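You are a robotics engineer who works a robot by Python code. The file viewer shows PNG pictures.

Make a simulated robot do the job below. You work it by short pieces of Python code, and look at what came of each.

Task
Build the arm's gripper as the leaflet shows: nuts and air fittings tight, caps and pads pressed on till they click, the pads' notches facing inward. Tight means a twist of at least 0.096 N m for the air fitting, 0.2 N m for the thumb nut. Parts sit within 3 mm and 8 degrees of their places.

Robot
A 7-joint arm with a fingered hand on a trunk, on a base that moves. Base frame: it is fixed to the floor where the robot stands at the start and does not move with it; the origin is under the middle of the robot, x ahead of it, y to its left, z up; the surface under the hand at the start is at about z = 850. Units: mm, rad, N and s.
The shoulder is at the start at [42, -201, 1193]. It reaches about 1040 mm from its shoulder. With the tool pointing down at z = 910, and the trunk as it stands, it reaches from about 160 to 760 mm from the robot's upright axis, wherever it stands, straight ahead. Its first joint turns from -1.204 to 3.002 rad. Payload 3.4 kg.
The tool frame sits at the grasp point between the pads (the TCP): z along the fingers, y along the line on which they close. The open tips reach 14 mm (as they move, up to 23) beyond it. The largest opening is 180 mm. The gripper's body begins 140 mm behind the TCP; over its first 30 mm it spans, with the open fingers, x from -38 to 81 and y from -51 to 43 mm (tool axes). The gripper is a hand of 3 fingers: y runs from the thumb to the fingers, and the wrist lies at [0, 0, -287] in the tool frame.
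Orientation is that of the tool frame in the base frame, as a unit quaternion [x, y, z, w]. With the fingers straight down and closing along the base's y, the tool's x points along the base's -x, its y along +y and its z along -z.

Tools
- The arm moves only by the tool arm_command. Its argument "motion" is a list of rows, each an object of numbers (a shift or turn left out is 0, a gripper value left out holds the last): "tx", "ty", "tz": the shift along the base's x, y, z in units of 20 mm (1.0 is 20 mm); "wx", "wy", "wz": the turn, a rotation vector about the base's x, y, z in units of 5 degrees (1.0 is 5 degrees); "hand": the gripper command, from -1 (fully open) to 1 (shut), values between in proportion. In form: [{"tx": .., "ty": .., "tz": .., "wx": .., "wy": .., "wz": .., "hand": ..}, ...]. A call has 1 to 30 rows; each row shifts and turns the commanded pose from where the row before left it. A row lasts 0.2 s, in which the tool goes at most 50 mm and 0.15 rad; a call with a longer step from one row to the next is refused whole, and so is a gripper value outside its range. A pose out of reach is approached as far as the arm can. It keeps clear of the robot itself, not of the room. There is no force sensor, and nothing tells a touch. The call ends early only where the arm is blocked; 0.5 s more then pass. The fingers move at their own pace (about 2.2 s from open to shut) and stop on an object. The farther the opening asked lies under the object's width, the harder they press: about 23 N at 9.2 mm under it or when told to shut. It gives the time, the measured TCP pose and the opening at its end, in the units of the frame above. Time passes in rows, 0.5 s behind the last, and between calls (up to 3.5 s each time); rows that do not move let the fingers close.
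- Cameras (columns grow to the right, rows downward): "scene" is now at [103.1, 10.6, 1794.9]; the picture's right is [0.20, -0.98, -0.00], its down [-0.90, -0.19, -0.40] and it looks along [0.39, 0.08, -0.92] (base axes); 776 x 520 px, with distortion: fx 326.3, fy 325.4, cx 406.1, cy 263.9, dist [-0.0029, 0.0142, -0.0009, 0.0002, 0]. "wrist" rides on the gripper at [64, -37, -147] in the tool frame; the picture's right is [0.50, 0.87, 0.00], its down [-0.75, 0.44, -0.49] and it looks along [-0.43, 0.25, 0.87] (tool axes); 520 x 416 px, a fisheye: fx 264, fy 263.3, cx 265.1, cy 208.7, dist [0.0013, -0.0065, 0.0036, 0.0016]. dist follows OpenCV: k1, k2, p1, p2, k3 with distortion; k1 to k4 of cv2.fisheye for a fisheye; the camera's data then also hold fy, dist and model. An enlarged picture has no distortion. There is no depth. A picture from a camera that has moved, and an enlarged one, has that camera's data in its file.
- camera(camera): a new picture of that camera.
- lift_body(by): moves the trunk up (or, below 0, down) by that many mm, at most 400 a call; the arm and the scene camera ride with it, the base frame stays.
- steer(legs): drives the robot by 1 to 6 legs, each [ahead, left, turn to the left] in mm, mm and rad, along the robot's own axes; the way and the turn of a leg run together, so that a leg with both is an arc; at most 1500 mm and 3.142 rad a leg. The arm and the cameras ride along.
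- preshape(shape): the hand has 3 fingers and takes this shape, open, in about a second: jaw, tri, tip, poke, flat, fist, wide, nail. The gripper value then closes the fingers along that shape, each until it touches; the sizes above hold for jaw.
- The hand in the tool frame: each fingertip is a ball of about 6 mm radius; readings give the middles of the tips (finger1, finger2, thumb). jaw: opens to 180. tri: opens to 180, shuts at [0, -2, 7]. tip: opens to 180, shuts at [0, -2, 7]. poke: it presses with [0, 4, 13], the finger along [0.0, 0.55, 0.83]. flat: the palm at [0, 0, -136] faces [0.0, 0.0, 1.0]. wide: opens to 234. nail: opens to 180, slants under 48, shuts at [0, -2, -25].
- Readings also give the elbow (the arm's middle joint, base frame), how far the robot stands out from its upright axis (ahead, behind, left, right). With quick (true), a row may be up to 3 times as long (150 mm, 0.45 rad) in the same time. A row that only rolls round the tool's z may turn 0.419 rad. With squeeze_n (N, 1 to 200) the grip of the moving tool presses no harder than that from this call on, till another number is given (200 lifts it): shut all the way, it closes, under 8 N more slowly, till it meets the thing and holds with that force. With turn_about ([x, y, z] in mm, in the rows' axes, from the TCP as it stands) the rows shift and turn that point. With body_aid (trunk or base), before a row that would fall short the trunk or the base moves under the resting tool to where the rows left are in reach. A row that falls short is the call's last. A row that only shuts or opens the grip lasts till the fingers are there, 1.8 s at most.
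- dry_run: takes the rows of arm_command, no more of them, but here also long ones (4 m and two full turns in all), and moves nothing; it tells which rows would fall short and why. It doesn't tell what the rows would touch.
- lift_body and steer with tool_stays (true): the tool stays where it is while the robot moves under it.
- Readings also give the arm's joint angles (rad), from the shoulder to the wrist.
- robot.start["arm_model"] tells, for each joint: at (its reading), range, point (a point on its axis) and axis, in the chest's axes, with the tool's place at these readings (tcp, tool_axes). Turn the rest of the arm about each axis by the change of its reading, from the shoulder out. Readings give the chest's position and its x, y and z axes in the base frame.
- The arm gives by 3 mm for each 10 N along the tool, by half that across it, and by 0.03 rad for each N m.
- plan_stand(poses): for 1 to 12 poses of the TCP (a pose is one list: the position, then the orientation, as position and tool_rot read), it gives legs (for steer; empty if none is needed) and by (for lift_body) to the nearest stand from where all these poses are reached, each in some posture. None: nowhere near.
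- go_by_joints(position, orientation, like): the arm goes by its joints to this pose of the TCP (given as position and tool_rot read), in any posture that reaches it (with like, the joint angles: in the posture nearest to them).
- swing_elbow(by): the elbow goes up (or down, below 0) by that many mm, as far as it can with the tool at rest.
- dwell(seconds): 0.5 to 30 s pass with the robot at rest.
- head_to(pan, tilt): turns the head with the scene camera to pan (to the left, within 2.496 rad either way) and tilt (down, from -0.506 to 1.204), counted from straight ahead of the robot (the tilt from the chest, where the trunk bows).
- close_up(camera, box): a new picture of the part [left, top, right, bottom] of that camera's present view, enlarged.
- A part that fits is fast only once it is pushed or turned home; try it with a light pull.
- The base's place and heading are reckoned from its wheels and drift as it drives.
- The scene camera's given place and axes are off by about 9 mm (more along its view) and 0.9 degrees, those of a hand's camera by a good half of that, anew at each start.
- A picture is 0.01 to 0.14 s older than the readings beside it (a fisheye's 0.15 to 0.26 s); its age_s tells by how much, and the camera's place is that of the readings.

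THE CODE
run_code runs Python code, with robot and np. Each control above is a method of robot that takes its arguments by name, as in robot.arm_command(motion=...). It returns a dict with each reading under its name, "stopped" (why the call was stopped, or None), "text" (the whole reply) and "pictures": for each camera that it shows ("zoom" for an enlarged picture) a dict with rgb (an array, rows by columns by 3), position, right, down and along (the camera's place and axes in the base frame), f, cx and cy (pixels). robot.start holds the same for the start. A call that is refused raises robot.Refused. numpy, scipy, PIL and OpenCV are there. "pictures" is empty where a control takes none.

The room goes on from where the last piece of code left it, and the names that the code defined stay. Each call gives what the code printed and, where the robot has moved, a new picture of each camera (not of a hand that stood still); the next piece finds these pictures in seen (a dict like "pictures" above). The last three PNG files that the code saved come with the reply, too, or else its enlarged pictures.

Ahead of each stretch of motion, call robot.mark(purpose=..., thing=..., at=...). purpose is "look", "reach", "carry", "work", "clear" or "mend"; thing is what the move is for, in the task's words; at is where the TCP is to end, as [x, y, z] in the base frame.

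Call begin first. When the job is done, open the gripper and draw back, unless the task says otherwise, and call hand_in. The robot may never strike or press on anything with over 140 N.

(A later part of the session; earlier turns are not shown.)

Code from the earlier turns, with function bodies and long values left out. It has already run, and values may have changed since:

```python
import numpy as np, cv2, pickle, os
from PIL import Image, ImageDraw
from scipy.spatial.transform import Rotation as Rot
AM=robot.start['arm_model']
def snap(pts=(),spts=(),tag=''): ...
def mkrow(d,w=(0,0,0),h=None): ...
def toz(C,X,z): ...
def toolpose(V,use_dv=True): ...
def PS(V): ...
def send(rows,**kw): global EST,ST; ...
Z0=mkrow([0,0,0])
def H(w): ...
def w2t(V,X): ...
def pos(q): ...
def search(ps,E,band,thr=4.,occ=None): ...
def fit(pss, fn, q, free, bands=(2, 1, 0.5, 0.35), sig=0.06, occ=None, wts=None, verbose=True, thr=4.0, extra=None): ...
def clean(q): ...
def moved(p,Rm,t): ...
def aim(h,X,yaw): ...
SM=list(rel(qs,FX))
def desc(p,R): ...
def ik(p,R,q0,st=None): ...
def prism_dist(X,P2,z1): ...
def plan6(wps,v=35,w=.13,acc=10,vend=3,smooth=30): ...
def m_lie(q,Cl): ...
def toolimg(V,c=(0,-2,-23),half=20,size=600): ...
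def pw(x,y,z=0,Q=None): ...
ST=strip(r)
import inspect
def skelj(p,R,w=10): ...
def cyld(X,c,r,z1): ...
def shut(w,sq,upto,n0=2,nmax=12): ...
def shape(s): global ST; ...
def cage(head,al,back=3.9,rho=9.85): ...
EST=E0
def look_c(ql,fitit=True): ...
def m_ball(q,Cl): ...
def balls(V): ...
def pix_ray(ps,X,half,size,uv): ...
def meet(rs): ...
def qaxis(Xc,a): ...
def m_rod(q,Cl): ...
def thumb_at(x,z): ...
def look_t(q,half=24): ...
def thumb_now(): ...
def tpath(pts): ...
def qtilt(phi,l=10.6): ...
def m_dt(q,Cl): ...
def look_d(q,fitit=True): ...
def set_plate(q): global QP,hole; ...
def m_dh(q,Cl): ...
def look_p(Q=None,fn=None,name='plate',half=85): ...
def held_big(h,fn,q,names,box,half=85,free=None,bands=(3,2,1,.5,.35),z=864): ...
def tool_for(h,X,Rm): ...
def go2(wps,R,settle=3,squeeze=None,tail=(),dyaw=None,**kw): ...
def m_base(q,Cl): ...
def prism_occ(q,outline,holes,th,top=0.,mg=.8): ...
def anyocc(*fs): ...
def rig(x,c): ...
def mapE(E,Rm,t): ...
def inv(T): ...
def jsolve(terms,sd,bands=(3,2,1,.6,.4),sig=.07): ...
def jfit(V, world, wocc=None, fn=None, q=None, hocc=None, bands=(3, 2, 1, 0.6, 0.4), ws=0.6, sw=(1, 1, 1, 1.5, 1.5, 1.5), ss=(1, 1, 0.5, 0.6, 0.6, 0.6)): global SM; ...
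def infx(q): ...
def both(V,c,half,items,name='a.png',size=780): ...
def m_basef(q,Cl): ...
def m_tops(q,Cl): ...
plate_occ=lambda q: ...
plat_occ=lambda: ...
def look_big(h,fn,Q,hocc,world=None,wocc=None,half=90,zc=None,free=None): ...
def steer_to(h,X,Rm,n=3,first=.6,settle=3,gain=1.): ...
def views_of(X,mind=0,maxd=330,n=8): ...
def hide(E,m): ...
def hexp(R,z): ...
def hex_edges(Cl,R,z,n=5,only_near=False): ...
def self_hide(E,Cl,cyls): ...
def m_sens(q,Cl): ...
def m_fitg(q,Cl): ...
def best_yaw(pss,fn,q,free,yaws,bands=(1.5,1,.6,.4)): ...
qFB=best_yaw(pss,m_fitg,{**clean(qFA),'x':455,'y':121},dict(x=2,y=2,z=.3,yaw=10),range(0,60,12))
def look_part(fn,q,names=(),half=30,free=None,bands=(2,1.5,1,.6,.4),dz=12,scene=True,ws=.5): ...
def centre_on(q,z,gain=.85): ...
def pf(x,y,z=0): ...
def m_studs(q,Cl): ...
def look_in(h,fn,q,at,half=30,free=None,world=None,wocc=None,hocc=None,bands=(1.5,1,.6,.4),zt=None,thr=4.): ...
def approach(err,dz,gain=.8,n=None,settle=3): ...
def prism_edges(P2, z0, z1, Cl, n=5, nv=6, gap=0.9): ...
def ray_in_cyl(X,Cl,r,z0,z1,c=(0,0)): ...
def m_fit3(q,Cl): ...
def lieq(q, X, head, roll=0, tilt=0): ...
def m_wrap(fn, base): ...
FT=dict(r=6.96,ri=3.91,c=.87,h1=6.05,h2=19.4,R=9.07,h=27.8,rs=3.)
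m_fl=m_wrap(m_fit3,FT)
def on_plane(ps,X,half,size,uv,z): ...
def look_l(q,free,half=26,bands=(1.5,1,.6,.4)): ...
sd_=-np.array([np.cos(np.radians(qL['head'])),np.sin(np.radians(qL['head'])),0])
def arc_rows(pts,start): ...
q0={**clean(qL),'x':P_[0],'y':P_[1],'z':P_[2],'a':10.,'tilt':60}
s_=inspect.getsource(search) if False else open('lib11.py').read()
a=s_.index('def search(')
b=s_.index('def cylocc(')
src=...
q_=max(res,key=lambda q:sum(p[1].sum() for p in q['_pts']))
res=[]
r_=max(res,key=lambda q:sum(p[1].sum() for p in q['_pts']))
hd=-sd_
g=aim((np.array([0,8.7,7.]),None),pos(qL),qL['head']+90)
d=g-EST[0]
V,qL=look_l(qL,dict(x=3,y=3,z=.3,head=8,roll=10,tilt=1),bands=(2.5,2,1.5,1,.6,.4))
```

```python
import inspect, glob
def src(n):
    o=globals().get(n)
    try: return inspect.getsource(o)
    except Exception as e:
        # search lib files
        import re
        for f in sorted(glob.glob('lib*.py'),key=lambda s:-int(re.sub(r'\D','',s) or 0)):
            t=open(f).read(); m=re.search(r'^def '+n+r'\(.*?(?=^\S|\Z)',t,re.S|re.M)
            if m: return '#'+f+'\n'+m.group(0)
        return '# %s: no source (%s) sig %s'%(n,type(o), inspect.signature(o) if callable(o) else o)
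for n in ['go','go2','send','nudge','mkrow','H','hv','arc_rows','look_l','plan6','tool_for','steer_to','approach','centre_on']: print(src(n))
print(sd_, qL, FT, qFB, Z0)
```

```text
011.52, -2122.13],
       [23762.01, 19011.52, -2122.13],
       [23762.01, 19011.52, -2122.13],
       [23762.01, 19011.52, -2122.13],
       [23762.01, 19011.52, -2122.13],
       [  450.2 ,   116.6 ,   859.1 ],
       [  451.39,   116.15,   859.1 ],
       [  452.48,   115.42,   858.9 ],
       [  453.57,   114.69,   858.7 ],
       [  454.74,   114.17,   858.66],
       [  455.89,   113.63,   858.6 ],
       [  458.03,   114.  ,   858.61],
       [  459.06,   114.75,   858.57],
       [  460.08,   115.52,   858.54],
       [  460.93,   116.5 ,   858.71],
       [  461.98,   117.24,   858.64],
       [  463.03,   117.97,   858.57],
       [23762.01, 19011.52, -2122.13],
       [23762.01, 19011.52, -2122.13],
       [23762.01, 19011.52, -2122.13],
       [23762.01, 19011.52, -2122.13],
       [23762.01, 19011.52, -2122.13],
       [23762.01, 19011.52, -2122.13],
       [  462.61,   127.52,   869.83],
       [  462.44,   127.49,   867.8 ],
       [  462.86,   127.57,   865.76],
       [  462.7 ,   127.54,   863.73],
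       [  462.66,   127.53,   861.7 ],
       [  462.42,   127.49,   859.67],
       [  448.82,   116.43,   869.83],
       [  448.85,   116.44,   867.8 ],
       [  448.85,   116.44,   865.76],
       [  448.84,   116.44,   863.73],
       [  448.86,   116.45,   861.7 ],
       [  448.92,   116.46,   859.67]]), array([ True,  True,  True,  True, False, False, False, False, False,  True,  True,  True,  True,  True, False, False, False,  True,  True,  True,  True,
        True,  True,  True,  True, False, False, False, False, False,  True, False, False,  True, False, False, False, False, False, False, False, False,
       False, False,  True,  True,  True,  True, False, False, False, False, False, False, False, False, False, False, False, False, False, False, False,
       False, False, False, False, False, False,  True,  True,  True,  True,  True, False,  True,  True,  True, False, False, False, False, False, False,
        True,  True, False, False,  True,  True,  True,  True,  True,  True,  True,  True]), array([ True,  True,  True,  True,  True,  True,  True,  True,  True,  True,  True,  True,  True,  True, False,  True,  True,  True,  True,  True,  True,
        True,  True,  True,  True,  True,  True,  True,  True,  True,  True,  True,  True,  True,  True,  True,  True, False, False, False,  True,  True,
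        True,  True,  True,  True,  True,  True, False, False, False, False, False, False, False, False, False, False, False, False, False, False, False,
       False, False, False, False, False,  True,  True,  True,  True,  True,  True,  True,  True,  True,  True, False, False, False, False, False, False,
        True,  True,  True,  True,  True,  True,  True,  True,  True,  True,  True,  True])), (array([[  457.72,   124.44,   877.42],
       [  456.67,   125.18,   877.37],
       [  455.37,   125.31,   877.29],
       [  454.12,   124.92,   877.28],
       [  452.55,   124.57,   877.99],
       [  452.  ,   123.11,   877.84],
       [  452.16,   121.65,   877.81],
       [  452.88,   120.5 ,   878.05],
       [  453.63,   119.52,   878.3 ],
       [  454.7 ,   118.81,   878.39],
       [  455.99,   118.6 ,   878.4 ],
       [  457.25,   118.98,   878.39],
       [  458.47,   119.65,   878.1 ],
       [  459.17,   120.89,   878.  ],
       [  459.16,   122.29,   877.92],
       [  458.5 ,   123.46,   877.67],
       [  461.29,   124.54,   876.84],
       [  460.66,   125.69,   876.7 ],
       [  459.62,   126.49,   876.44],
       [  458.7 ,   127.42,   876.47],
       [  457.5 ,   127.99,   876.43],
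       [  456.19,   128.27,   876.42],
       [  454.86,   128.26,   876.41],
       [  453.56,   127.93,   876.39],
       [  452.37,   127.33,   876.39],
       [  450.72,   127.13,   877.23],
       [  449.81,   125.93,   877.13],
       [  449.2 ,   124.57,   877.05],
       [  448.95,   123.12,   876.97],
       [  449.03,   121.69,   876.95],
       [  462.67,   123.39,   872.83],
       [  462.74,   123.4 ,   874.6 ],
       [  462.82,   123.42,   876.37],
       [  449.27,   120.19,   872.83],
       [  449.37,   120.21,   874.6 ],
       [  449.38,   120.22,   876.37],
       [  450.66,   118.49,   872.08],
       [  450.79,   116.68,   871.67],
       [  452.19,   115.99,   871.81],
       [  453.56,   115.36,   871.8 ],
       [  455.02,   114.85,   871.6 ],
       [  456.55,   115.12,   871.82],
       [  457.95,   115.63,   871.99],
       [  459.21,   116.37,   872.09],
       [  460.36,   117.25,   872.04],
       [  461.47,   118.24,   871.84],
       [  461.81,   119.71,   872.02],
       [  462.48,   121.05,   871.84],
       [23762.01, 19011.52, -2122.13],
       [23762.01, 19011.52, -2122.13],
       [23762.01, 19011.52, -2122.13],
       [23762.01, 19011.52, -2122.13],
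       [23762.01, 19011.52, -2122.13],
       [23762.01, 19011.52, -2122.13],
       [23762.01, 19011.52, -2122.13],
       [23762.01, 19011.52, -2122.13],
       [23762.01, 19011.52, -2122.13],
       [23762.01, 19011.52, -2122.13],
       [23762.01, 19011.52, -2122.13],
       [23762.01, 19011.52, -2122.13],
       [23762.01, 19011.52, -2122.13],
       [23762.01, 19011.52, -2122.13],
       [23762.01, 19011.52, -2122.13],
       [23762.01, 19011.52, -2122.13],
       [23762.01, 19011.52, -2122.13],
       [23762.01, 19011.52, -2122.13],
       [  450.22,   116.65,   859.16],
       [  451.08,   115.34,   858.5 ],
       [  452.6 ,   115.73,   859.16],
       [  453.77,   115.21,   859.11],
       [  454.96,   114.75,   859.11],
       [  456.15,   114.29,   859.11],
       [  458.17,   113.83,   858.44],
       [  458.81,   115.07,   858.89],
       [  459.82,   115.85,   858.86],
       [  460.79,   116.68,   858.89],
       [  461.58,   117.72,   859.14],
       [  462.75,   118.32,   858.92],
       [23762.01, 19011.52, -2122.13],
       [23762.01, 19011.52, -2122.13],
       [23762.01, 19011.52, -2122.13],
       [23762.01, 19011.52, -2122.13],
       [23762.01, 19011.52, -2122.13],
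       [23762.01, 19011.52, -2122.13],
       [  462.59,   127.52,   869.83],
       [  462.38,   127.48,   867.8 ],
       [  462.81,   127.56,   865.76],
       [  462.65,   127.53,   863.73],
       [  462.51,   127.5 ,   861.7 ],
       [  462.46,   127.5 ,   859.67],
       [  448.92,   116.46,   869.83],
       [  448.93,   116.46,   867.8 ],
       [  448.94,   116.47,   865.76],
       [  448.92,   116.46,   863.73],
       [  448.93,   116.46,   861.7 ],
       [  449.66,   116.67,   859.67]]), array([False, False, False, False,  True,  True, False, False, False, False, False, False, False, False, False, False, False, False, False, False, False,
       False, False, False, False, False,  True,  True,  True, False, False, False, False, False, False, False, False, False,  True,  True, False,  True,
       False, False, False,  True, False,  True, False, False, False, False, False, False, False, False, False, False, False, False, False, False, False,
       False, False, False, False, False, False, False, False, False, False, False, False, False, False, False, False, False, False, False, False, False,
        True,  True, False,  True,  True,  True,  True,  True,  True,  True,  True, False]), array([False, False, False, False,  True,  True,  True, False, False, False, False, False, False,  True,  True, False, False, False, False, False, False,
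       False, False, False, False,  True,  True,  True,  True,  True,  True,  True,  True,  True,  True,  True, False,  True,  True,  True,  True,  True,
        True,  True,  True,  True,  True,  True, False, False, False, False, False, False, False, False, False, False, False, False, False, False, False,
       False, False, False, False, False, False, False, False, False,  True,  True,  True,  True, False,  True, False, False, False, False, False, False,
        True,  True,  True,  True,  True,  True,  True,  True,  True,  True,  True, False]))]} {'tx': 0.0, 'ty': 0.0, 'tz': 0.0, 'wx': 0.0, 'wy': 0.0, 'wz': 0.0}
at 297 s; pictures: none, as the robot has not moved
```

```python
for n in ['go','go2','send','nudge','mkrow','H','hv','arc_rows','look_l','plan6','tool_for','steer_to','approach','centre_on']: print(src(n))
print(sd_, clean(qL), clean(FT), clean(qFB))
```

```text
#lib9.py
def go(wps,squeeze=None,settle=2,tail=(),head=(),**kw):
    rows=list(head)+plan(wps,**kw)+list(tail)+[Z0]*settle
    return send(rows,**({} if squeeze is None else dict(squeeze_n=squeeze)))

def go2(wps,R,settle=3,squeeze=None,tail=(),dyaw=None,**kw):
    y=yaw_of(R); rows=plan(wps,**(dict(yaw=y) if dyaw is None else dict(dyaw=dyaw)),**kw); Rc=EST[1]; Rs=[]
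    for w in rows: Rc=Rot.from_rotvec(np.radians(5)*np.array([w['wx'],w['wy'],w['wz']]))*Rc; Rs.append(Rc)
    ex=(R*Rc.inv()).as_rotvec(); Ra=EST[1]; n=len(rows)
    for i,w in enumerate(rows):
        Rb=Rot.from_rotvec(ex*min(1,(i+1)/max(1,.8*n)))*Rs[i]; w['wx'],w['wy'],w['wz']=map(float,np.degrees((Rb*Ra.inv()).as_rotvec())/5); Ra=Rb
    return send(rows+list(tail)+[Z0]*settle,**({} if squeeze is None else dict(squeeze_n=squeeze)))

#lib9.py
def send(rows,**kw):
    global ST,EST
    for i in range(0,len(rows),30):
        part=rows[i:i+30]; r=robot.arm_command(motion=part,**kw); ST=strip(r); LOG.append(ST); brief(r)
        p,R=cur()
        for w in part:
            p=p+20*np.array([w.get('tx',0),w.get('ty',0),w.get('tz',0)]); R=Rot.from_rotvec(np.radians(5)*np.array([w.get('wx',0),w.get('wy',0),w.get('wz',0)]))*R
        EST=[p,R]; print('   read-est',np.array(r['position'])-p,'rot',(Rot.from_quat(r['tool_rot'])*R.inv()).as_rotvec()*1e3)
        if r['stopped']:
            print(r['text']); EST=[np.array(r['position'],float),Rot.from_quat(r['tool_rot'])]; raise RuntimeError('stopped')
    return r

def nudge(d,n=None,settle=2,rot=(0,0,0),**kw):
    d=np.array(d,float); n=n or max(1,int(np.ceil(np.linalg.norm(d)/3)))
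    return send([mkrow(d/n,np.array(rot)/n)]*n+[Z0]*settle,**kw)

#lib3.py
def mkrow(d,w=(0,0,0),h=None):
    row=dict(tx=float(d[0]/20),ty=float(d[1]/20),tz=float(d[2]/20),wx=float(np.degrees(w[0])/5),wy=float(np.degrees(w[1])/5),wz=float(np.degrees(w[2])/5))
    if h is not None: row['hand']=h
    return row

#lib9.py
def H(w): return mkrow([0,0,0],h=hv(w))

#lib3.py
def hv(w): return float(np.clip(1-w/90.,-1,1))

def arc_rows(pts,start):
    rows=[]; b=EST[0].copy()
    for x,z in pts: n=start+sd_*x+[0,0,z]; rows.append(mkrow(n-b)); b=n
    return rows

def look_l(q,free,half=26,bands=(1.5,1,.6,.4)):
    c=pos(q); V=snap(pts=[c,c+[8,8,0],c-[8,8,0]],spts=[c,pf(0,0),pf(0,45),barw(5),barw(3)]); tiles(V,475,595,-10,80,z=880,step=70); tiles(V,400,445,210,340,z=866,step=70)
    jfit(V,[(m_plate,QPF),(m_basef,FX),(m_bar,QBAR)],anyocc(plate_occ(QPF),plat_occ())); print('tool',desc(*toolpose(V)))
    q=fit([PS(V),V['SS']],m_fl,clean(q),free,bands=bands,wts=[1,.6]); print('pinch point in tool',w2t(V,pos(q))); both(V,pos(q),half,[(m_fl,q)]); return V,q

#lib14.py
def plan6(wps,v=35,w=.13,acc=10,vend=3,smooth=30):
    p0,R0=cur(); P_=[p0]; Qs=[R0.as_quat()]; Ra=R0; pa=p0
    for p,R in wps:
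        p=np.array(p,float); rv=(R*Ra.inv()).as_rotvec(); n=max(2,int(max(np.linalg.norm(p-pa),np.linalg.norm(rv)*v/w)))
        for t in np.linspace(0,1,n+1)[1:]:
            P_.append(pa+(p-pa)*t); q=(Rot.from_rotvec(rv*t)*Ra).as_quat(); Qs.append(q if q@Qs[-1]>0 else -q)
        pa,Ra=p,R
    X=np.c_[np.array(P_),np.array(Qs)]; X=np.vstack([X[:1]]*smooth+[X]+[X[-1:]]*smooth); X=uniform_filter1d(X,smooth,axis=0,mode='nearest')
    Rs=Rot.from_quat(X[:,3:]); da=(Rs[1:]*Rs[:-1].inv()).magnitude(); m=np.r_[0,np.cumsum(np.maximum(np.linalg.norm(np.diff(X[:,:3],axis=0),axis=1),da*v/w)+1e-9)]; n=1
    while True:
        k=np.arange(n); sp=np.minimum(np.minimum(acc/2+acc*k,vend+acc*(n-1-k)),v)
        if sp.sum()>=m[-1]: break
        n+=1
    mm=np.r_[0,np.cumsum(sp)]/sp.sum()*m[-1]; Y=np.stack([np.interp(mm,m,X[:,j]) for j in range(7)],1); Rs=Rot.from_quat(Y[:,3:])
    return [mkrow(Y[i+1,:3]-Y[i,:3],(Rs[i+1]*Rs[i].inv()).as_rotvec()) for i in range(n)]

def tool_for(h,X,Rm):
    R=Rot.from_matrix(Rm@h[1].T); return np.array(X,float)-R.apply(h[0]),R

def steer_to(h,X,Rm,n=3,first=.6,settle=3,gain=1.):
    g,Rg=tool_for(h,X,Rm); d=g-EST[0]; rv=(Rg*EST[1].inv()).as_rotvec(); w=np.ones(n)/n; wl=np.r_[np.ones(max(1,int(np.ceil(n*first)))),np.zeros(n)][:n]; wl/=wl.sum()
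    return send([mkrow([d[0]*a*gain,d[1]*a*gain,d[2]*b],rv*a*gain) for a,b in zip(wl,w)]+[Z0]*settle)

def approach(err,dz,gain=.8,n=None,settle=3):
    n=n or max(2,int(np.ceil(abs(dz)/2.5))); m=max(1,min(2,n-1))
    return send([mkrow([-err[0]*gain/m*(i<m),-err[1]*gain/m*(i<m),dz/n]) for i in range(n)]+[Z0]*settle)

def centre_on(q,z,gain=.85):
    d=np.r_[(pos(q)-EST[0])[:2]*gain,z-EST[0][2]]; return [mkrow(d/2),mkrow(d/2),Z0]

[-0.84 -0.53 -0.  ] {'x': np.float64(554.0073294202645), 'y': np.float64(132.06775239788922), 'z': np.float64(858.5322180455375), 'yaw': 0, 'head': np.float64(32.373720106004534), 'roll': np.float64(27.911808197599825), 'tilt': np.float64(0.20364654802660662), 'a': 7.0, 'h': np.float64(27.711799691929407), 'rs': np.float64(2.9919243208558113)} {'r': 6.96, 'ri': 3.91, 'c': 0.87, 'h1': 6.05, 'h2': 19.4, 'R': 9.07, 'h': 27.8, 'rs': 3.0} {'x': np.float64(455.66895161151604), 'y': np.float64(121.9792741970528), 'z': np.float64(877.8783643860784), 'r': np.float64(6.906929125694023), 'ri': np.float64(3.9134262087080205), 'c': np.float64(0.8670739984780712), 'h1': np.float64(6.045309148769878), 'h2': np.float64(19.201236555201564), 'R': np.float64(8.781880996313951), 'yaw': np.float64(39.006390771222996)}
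at 297 s; pictures: none, as the robot has not moved
```

```python
print({k:ST[k] for k in ST if k in('position','opening','fingertips','joints','width')}, list(ST.keys()))
V,q=look_l(qL,dict(x=1,y=1,z=.3,head=4,roll=6,tilt=1))
print(EST[0], desc(*toolpose(V)))
Image.fromarray(V['w']['rgb']).resize((1040,832)).save('b.png')
Image.fromarray(V['s']['rgb']).resize((1164,780)).save('c.png')
```

```text
{'position': [562.0, 138.3, 864.5], 'width': 34.6, 'fingertips': [[20.4, 12.3, 7.0], [-21.0, 11.8, 6.6], [-0.9, -22.2, 7.6]]} ['stopped', 'text', 't', 'position', 'tool_rot', 'width', 'shape', 'fingertips', 'joint angles', 'elbow', "joints allow a turn about the tool's z of", 'trunk travel left (down, up)', 'robot x, y, heading', 'stands out', 'chest position', 'chest axes', 'head pan, tilt']
 inl ['305/392 0.09', '356/524 0.09'] x [-0.16 -0.03 -0.78 -1.   -0.17  1.45] sd [0.1  0.1  0.12 0.39 0.77 0.37] scene [-0.01 -0.01 -0.04  0.11 -0.02 -0.02]
tool [562.12 136.9  864.51] yaw 122.68 tilt [0.14 7.35]
x=553.99(0.09) y=132.08(0.05) z=858.49(0.16) head=32.38(0.29) roll=27.93(0.64) tilt=0.14(0.49) | inl ['71/140 0.07', '13/140 0.08']
pinch point in tool [-0.31  9.42  6.08]
[562.12 136.9  864.51] [562.12 136.9  864.51] yaw 122.68 tilt [0.14 7.35]
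at 297 s; pictures: a.png, b.png, c.png
```

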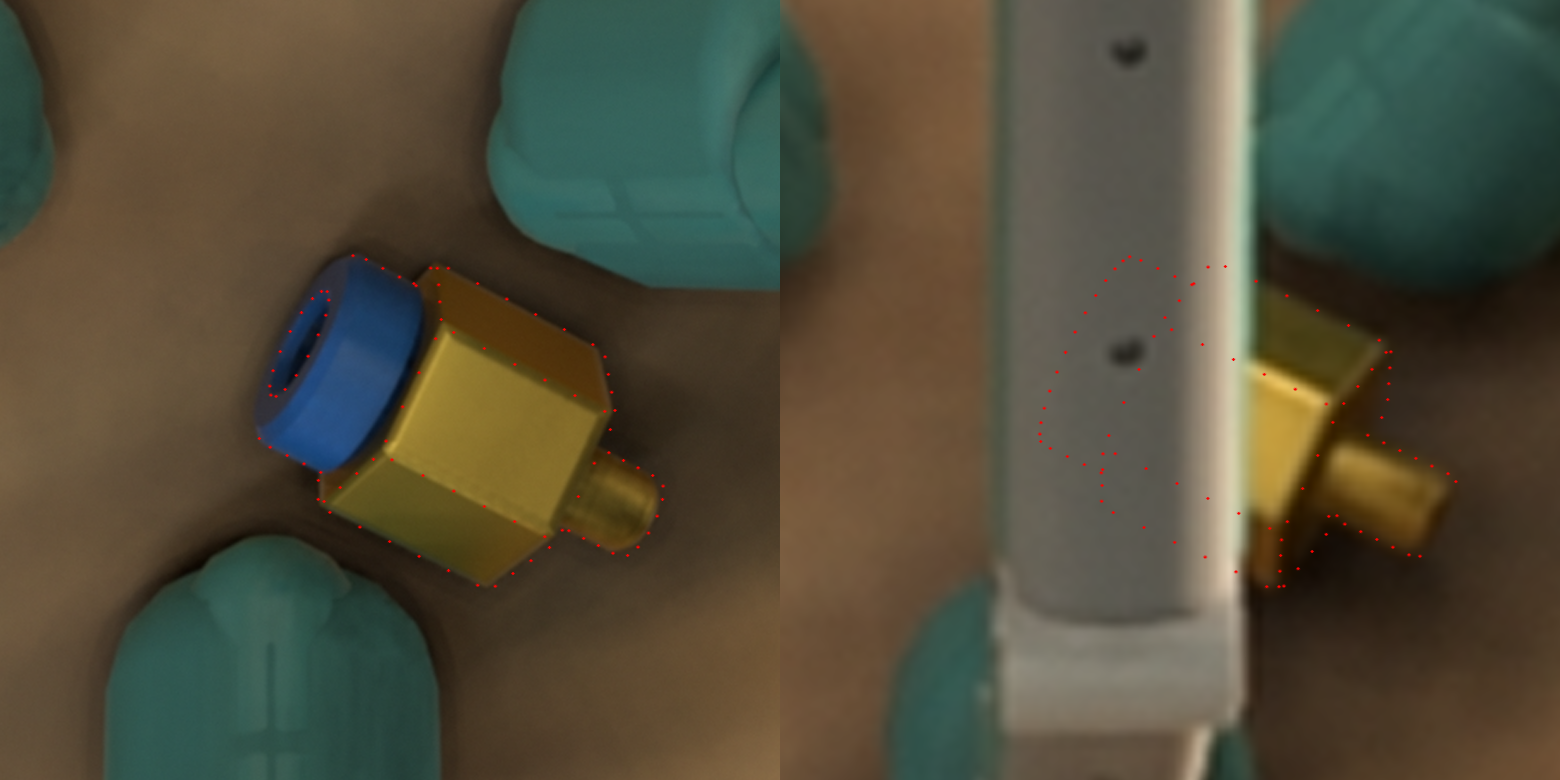

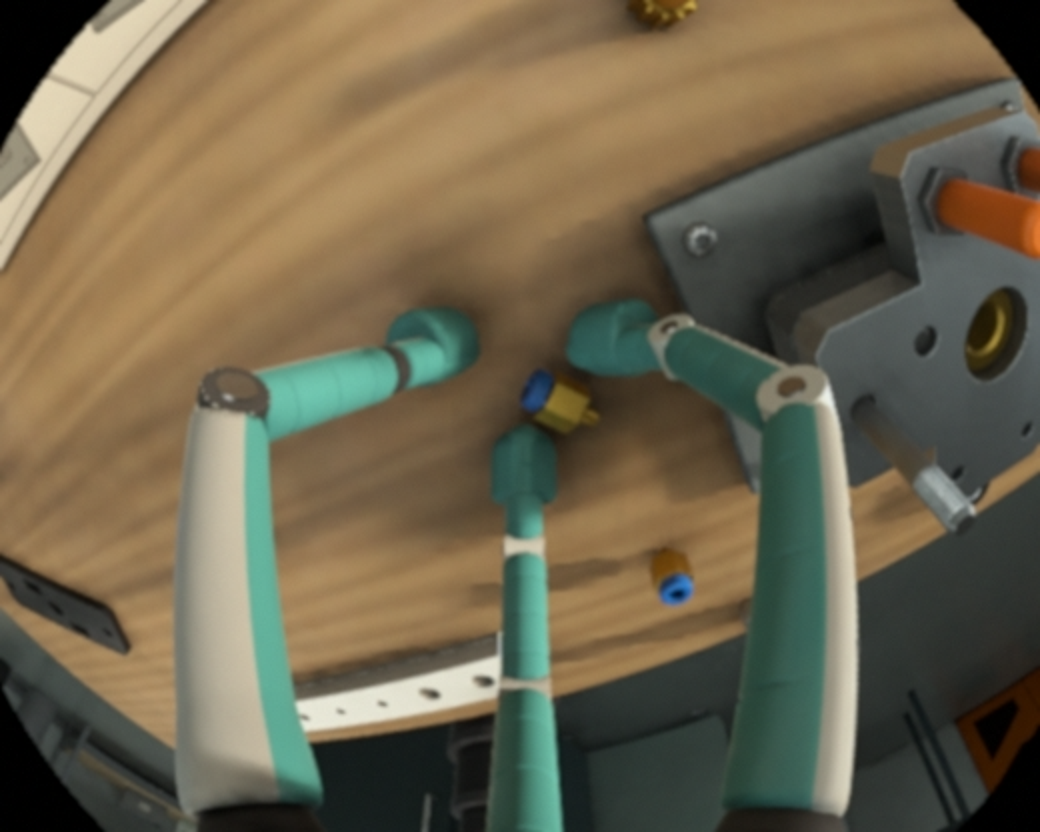

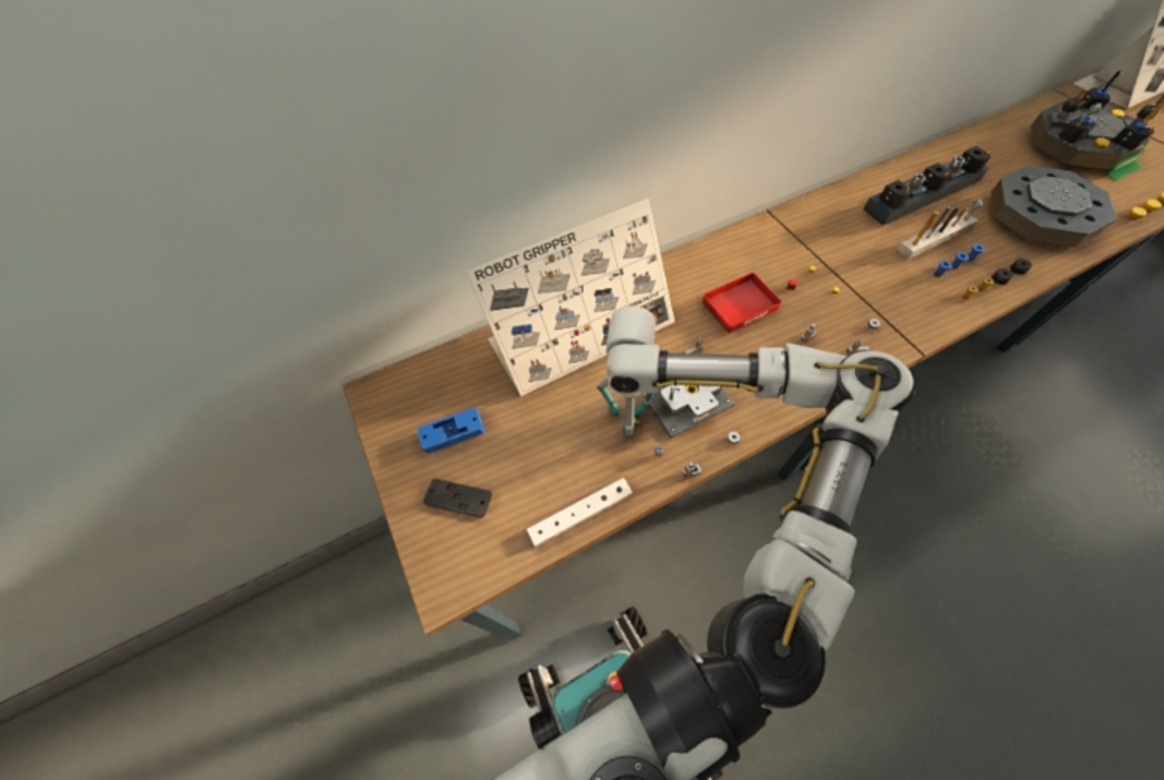

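```python
qL=clean(q)
d=sd_*0.9+np.array([0,0,.45])
robot.mark(purpose='mend',thing='air fitting',at=list(map(float,EST[0]+d)))
r=send([mkrow(d),Z0,H(15)]+[Z0]*6,squeeze_n=3)
print(ST['width'],ST['fingertips'])
V,q=look_l(qL,dict(x=1,y=1,z=.6,head=4,roll=6,tilt=3))
```

```text
t 299.8 pos [561.3, 137.8, 866.1] yaw 122.6 lean(mrad) -6 1 w 15.2 q [1.716, 1.138, -1.763, 2.075, 1.538, -1.452, -2.772] stopped None
   read-est [-0.06  1.38  1.14] rot [ 0.97 -1.12 -1.16]
15.2 [[12.4, 7.4, 8.3], [-13.6, 7.7, 7.9], [0.3, -14.1, 7.0]]
 inl ['319/379 0.09', '363/519 0.09'] x [ 0.22  1.8  -1.5  -1.36 -0.4   1.94] sd [0.1  0.09 0.12 0.39 0.79 0.33] scene [ 0.09 -0.02 -0.05  0.1   0.    0.04]
tool [561.26 136.52 865.82] yaw 122.70 tilt [0.28 6.26]
x=554.57(0.13) y=132.17(0.08) z=858.24(0.23) head=33.37(0.38) roll=27.25(0.81) tilt=-2.93(0.67) | inl ['44/140 0.08', '11/140 0.11']
pinch point in tool [0.08 7.94 7.62]
at 300 s; pictures: scene, wrist, a.png
```

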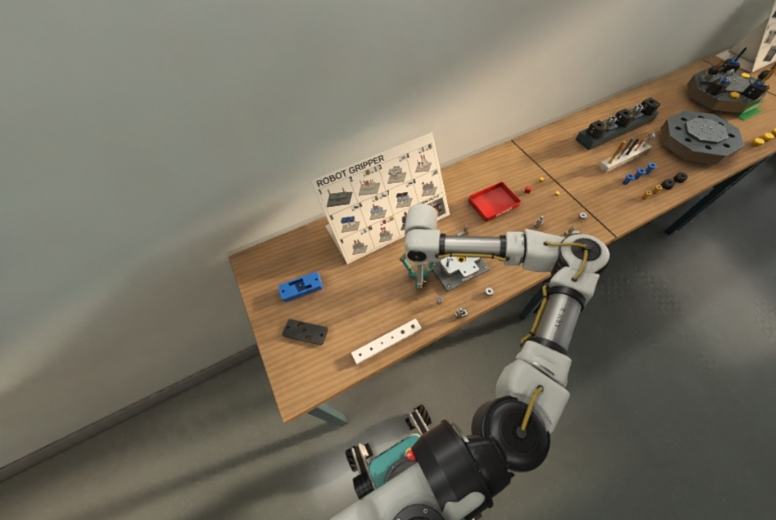

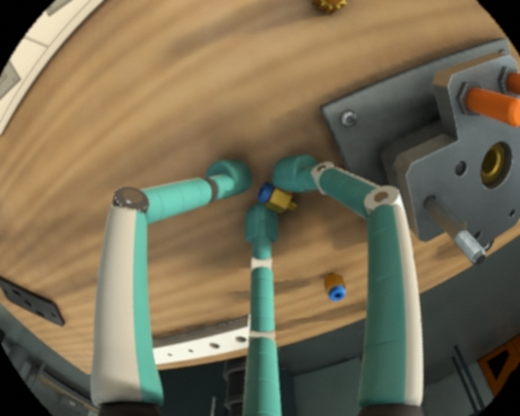

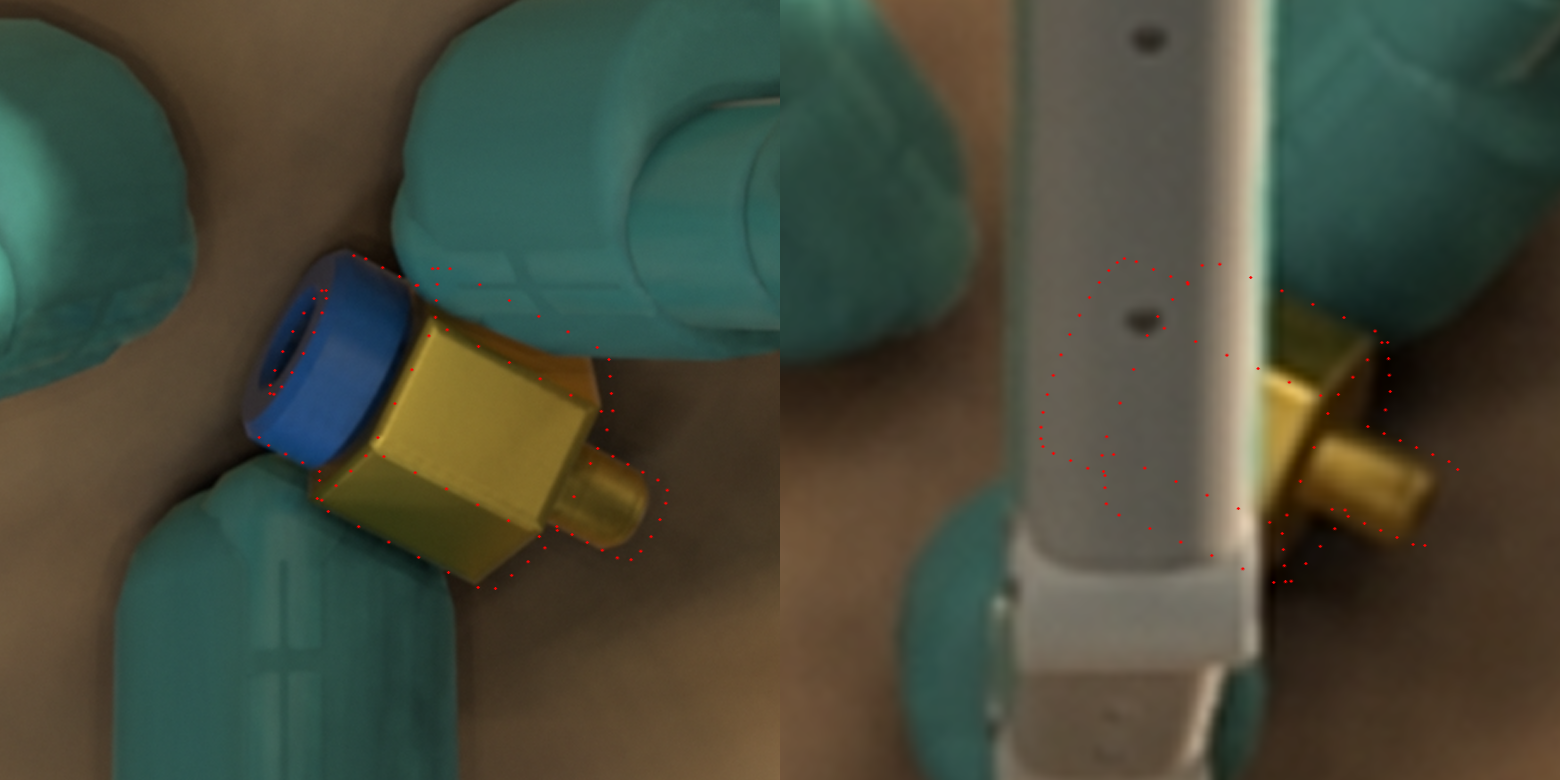

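```python
best=None
for dx in (.5,1,1.5):
  for dz in (0,.5,1):
    q0={**qL}; p0=pos(qL)-sd_*dx+[0,0,dz]; q0.update(x=p0[0],y=p0[1],z=p0[2])
    r=fit([PS(V),V['SS']],m_fl,q0,dict(x=1,y=1,z=.6,head=4,roll=6,tilt=3),bands=(1,.6,.4),wts=[1,.6],verbose=False)
    s=sum(p[1].sum() for p in r['_pts'])
    if best is None or s>best[0]: best=(s,r)
q=fit([PS(V),V['SS']],m_fl,clean(best[1]),dict(x=1,y=1,z=.6,head=4,roll=6,tilt=3),bands=(.6,.4),wts=[1,.6])
print(w2t(V,pos(q))); both(V,pos(q),26,[(m_fl,q)]+balls(V))
```

```text
x=555.40(0.13) y=132.54(0.07) z=858.52(0.24) head=31.11(0.33) roll=27.19(0.72) tilt=2.26(0.59) | inl ['47/140 0.07', '11/140 0.11']
[0.21 7.04 7.34]
at 300 s; pictures: a.png
```

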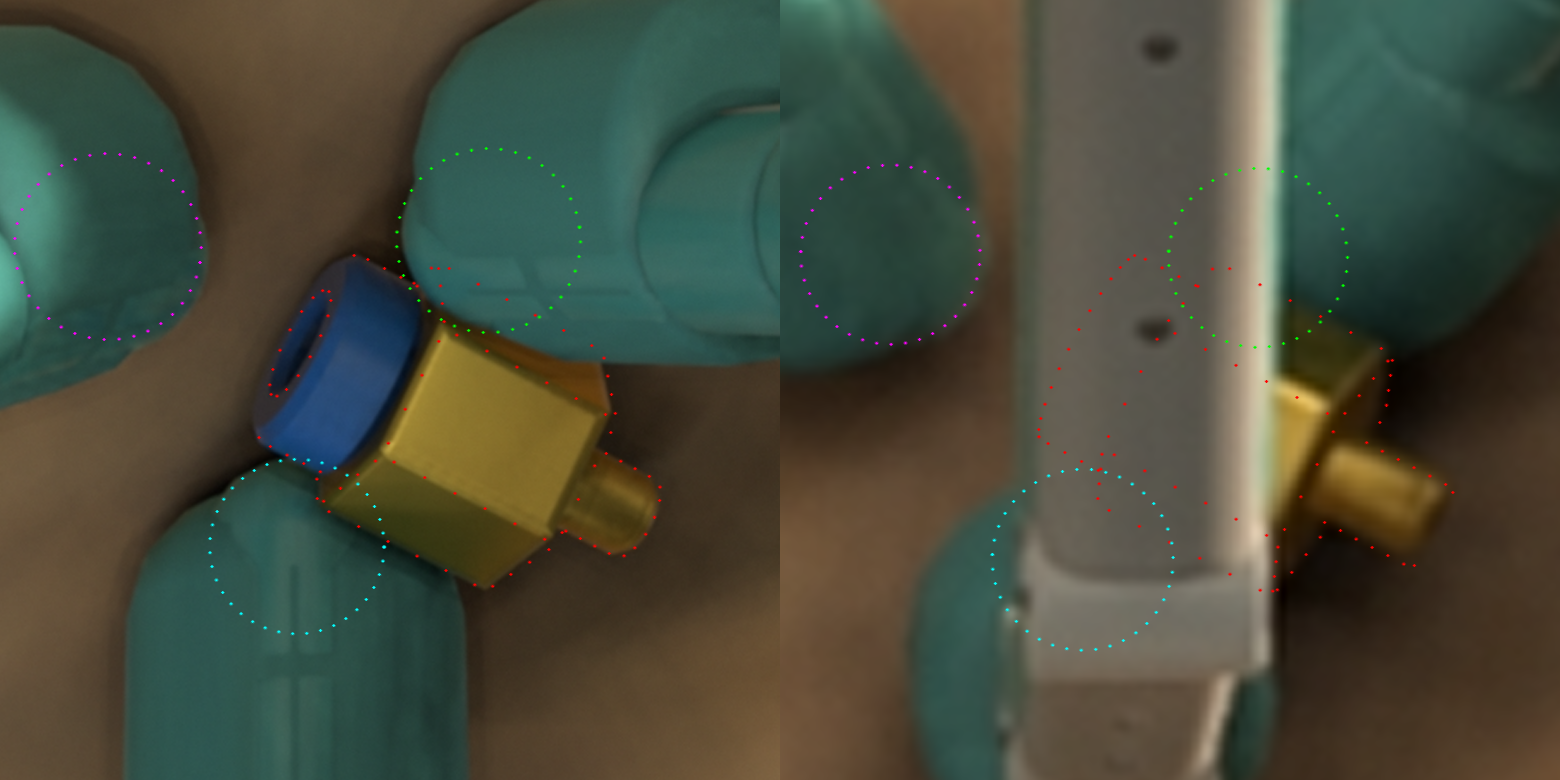

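```python
qL=clean(q); start=EST[0].copy()
pts=[(1,1.3),(3,3.2),(5.5,4.9),(9.3,8.3),(14,10.8),(18.5,12.0),(22,12.2),(23.3,12.2)]
robot.mark(purpose='mend',thing='air fitting',at=list(map(float,start+sd_*23.3+[0,0,12.2])))
r=send(arc_rows(pts,start)+[Z0],squeeze_n=3)
print(ST['width'],ST['fingertips'])
c=EST[0]+EST[1].apply([0,7.3,7.5])
V=snap(pts=[c,c+[8,8,0],c-[8,8,0],c-[0,0,15]],spts=[c]); 
V['SS']=[moved(p,*SM) for p in V['sz']]
both(V,c-[0,0,5],30,[])
```

```text
t 301.9 pos [539.5, 125.2, 879.0] yaw 122.6 lean(mrad) -5 3 w 15.6 q [1.731, 1.203, -1.747, 2.135, 1.548, -1.48, -2.779] stopped None
   read-est [-2.07  1.14  0.98] rot [ 2.6  -0.99 -1.53]
15.6 [[12.9, 7.2, 7.5], [-13.0, 6.3, 6.8], [0.3, -14.1, 7.0]]
at 302 s; pictures: scene, wrist, a.png
```

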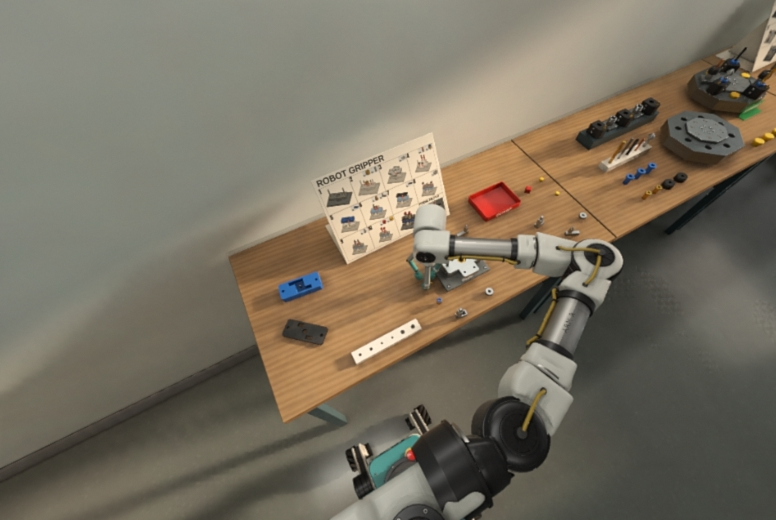

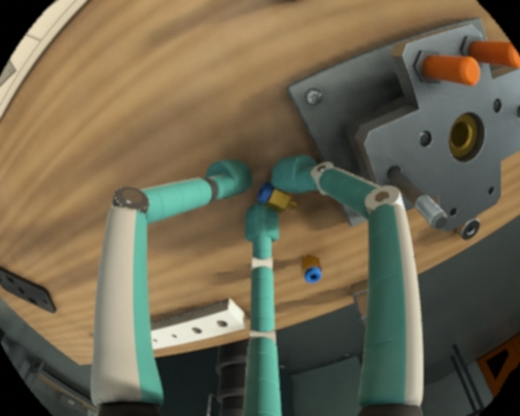

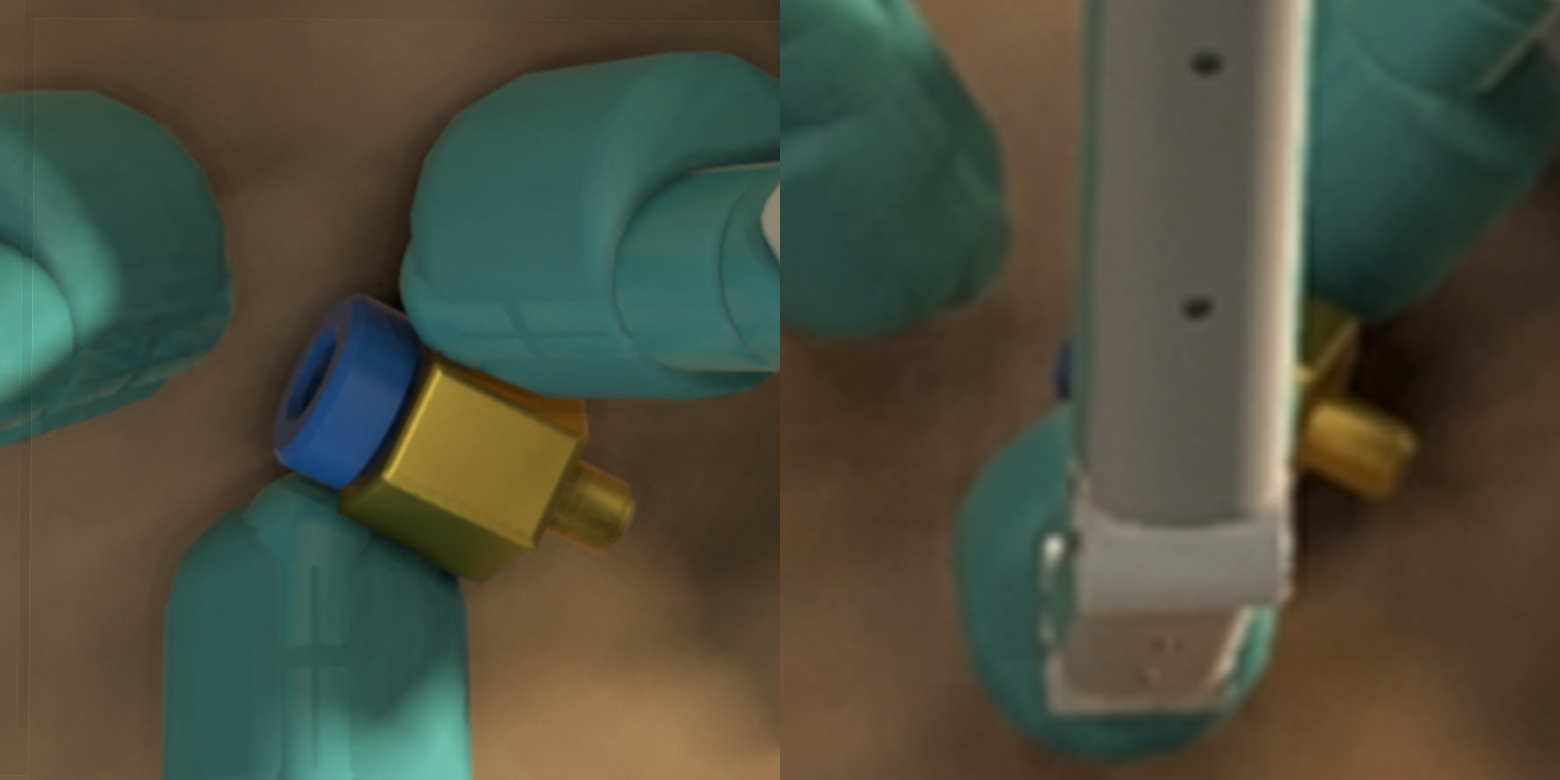

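```python
e0=[EST[0].copy(),EST[1]]
c=EST[0]+EST[1].apply([0,7.1,7.3]); q0={**qL,'x':c[0]-1.5,'y':c[1],'z':c[2]}
V,q=look_l(q0,dict(x=1.5,y=1.5,z=1,head=4,roll=6,tilt=6),bands=(2,1.5,1,.6,.4))
print(ST['joint angles'],ST['elbow'],ST['stands out'],ST["joints allow a turn about the tool's z of"])
print(AM['range'])
```

```text
inl ['397/477 0.08', '328/473 0.09'] x [ 0.46  0.75 -0.14 -1.98 -0.65 -0.33] sd [0.11 0.08 0.11 0.31 0.79 0.27] scene [-0.09 -0.08 -0.03  0.14  0.01 -0.26]
tool [542.24 123.87 878.28] yaw 122.72 tilt [-0.21  5.19]
x=534.91(0.16) y=120.91(0.09) z=870.00(0.30) head=33.30(0.53) roll=29.24(0.95) tilt=-0.05(0.87) | inl ['32/140 0.08', '4/140 0.09']
pinch point in tool [-1.45  7.73  8.32]
[1.731, 1.203, -1.747, 2.135, 1.548, -1.48, -2.779] [250.6, -93.5, 1205.8] [592.0, 267.0, 260.0, 630.0] [5.76, -0.175]
[[-1.15192, 2.96706], [-0.40143, 2.56563], [-2.56563, 2.56563], [0.03491, 2.51327], [-2.86234, 2.86234], [-2.00713, 2.00713], [-3.00197, 3.00197]]
at 302 s; pictures: a.png
```

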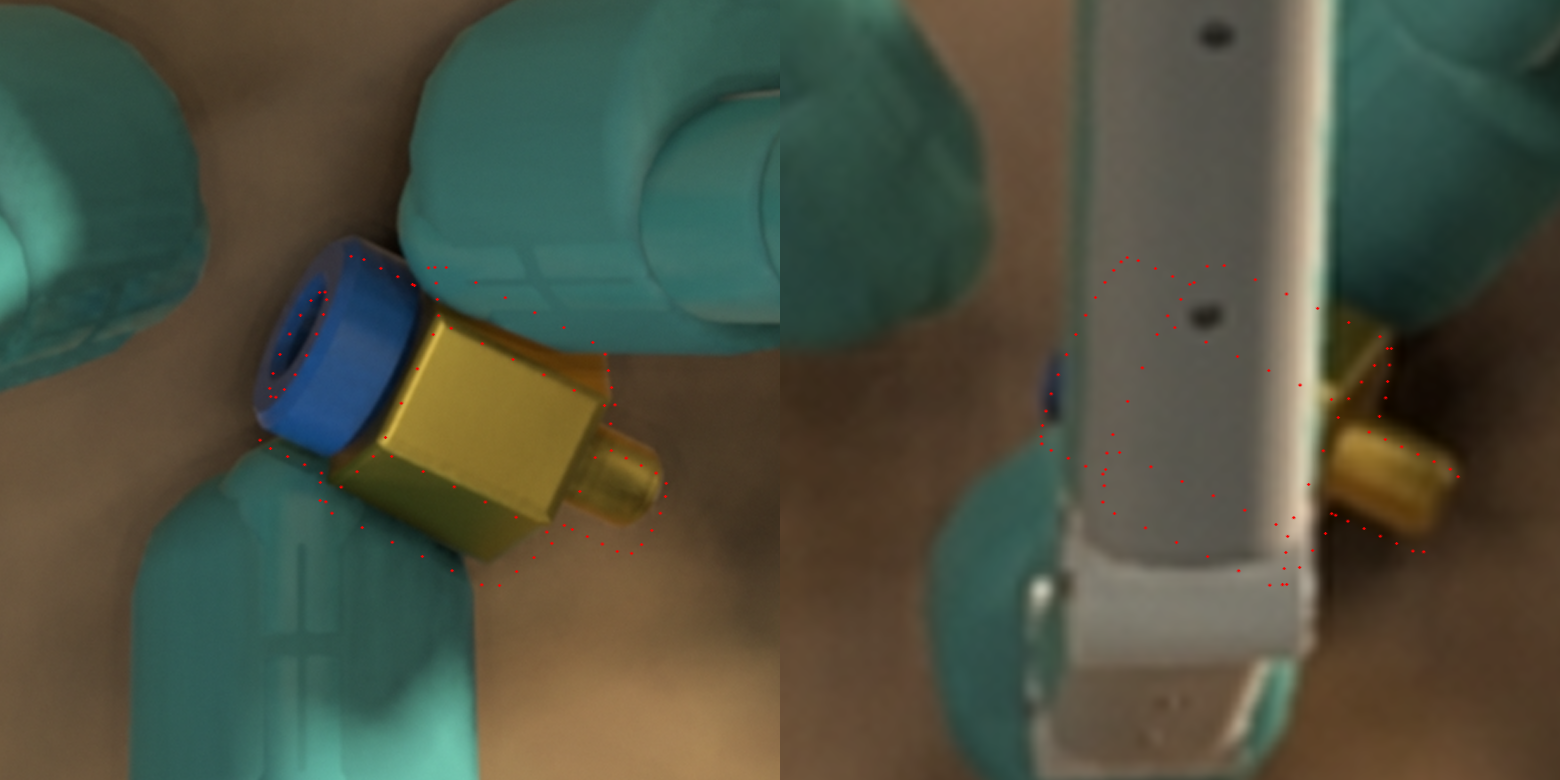

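```python
def multi(pss,fn,q,free,offs,bands=(1,.6,.4),wts=None,occ=None):
    best=None
    for o in offs:
        q0=dict(clean(q))
        for k,v in o.items(): q0[k]=q0.get(k,0)+v
        r=fit(pss,fn,q0,free,bands=bands,wts=wts,verbose=False,occ=occ); s=sum(p[1].sum() for p in r['_pts'])
        if best is None or s>best[0]: best=(s,r)
    return fit(pss,fn,clean(best[1]),free,bands=bands[-2:],wts=wts,occ=occ)
q=multi([PS(V),V['SS']],m_fl,q,dict(x=1,y=1,z=1,head=4,roll=6,tilt=6),[dict(x=a*.53+b*.84,y=-a*.84+b*.53,z=z,tilt=t) for a in (0.8,1.6) for b in (0,.8) for z in (0,1) for t in (0,5)],wts=[1,.6])
print(w2t(V,pos(q))); both(V,pos(q),26,[(m_fl,q)]+balls(V))
qL=clean(q)
hole=pf(-47,-18,0); print(hole)
def Rh(al,el=0):
    # tool z toward azimuth al, pointing down by el; y down
    a,e=np.radians([al,el]); z=np.array([np.cos(a)*np.cos(e),np.sin(a)*np.cos(e),-np.sin(e)]); x=np.array([np.sin(a),-np.cos(a),0]); return Rot.from_matrix(np.c_[x,np.cross(z,x),z])
print(Rh(32.7,90).as_matrix(),EST[1].as_matrix())
q0=np.array(ST['joint angles'])
for al in (-30,-10,0,15,32,50):
    qq=q0.copy(); ok=[]
    for t in np.linspace(0,1,11)[1:]:
        p=EST[0]*(1-t)+t*(hole+[0,0,40]); R=Rh(32.7+(al-32.7)*t,90*(1-t)); qq,e,el=ik(p,R,qq); ok.append(e)
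    print(al,np.round(qq,2),round(max(ok),2),np.round(el[3] if np.ndim(el)>1 else el))
```

```text
x=536.66(0.13) y=120.16(0.08) z=870.62(0.24) head=32.46(0.41) roll=22.28(0.74) tilt=3.59(0.73) | inl ['45/140 0.10', '16/140 0.08']
[0.12 6.67 7.69]
[487.99 -25.01 908.41]
[[ 0.54 -0.84  0.  ]
 [-0.84 -0.54  0.  ]
 [ 0.   -0.   -1.  ]] [[ 0.54 -0.84 -0.01]
 [-0.84 -0.54 -0.  ]
 [-0.    0.   -1.  ]]
-30 [ 1.1   1.55 -2.17  2.29 -0.9  -1.65 -0.83] 0.87 [ 102. -137. 1159.]
-10 [ 2.29  2.57 -2.57  2.14 -1.75 -0.16 -0.59] 0.56 [-150.   23.  980.]
0 [ 2.25  2.57 -2.57  2.34  0.65  0.   -3.  ] 15.19 [-159.   23.  991.]
15 [ 1.92  2.22 -2.51  2.19  0.81  0.44 -3.  ] 0.04 [-120.  -71. 1107.]
32 [ 0.46  1.85 -1.51  1.96  1.02  1.13 -3.  ] 2.79 [  56. -132. 1261.]
50 [-0.22  1.8  -0.9   1.63  0.79  1.42 -2.77] 8.56 [ 119. -133. 1245.]
at 302 s; pictures: a.png
```

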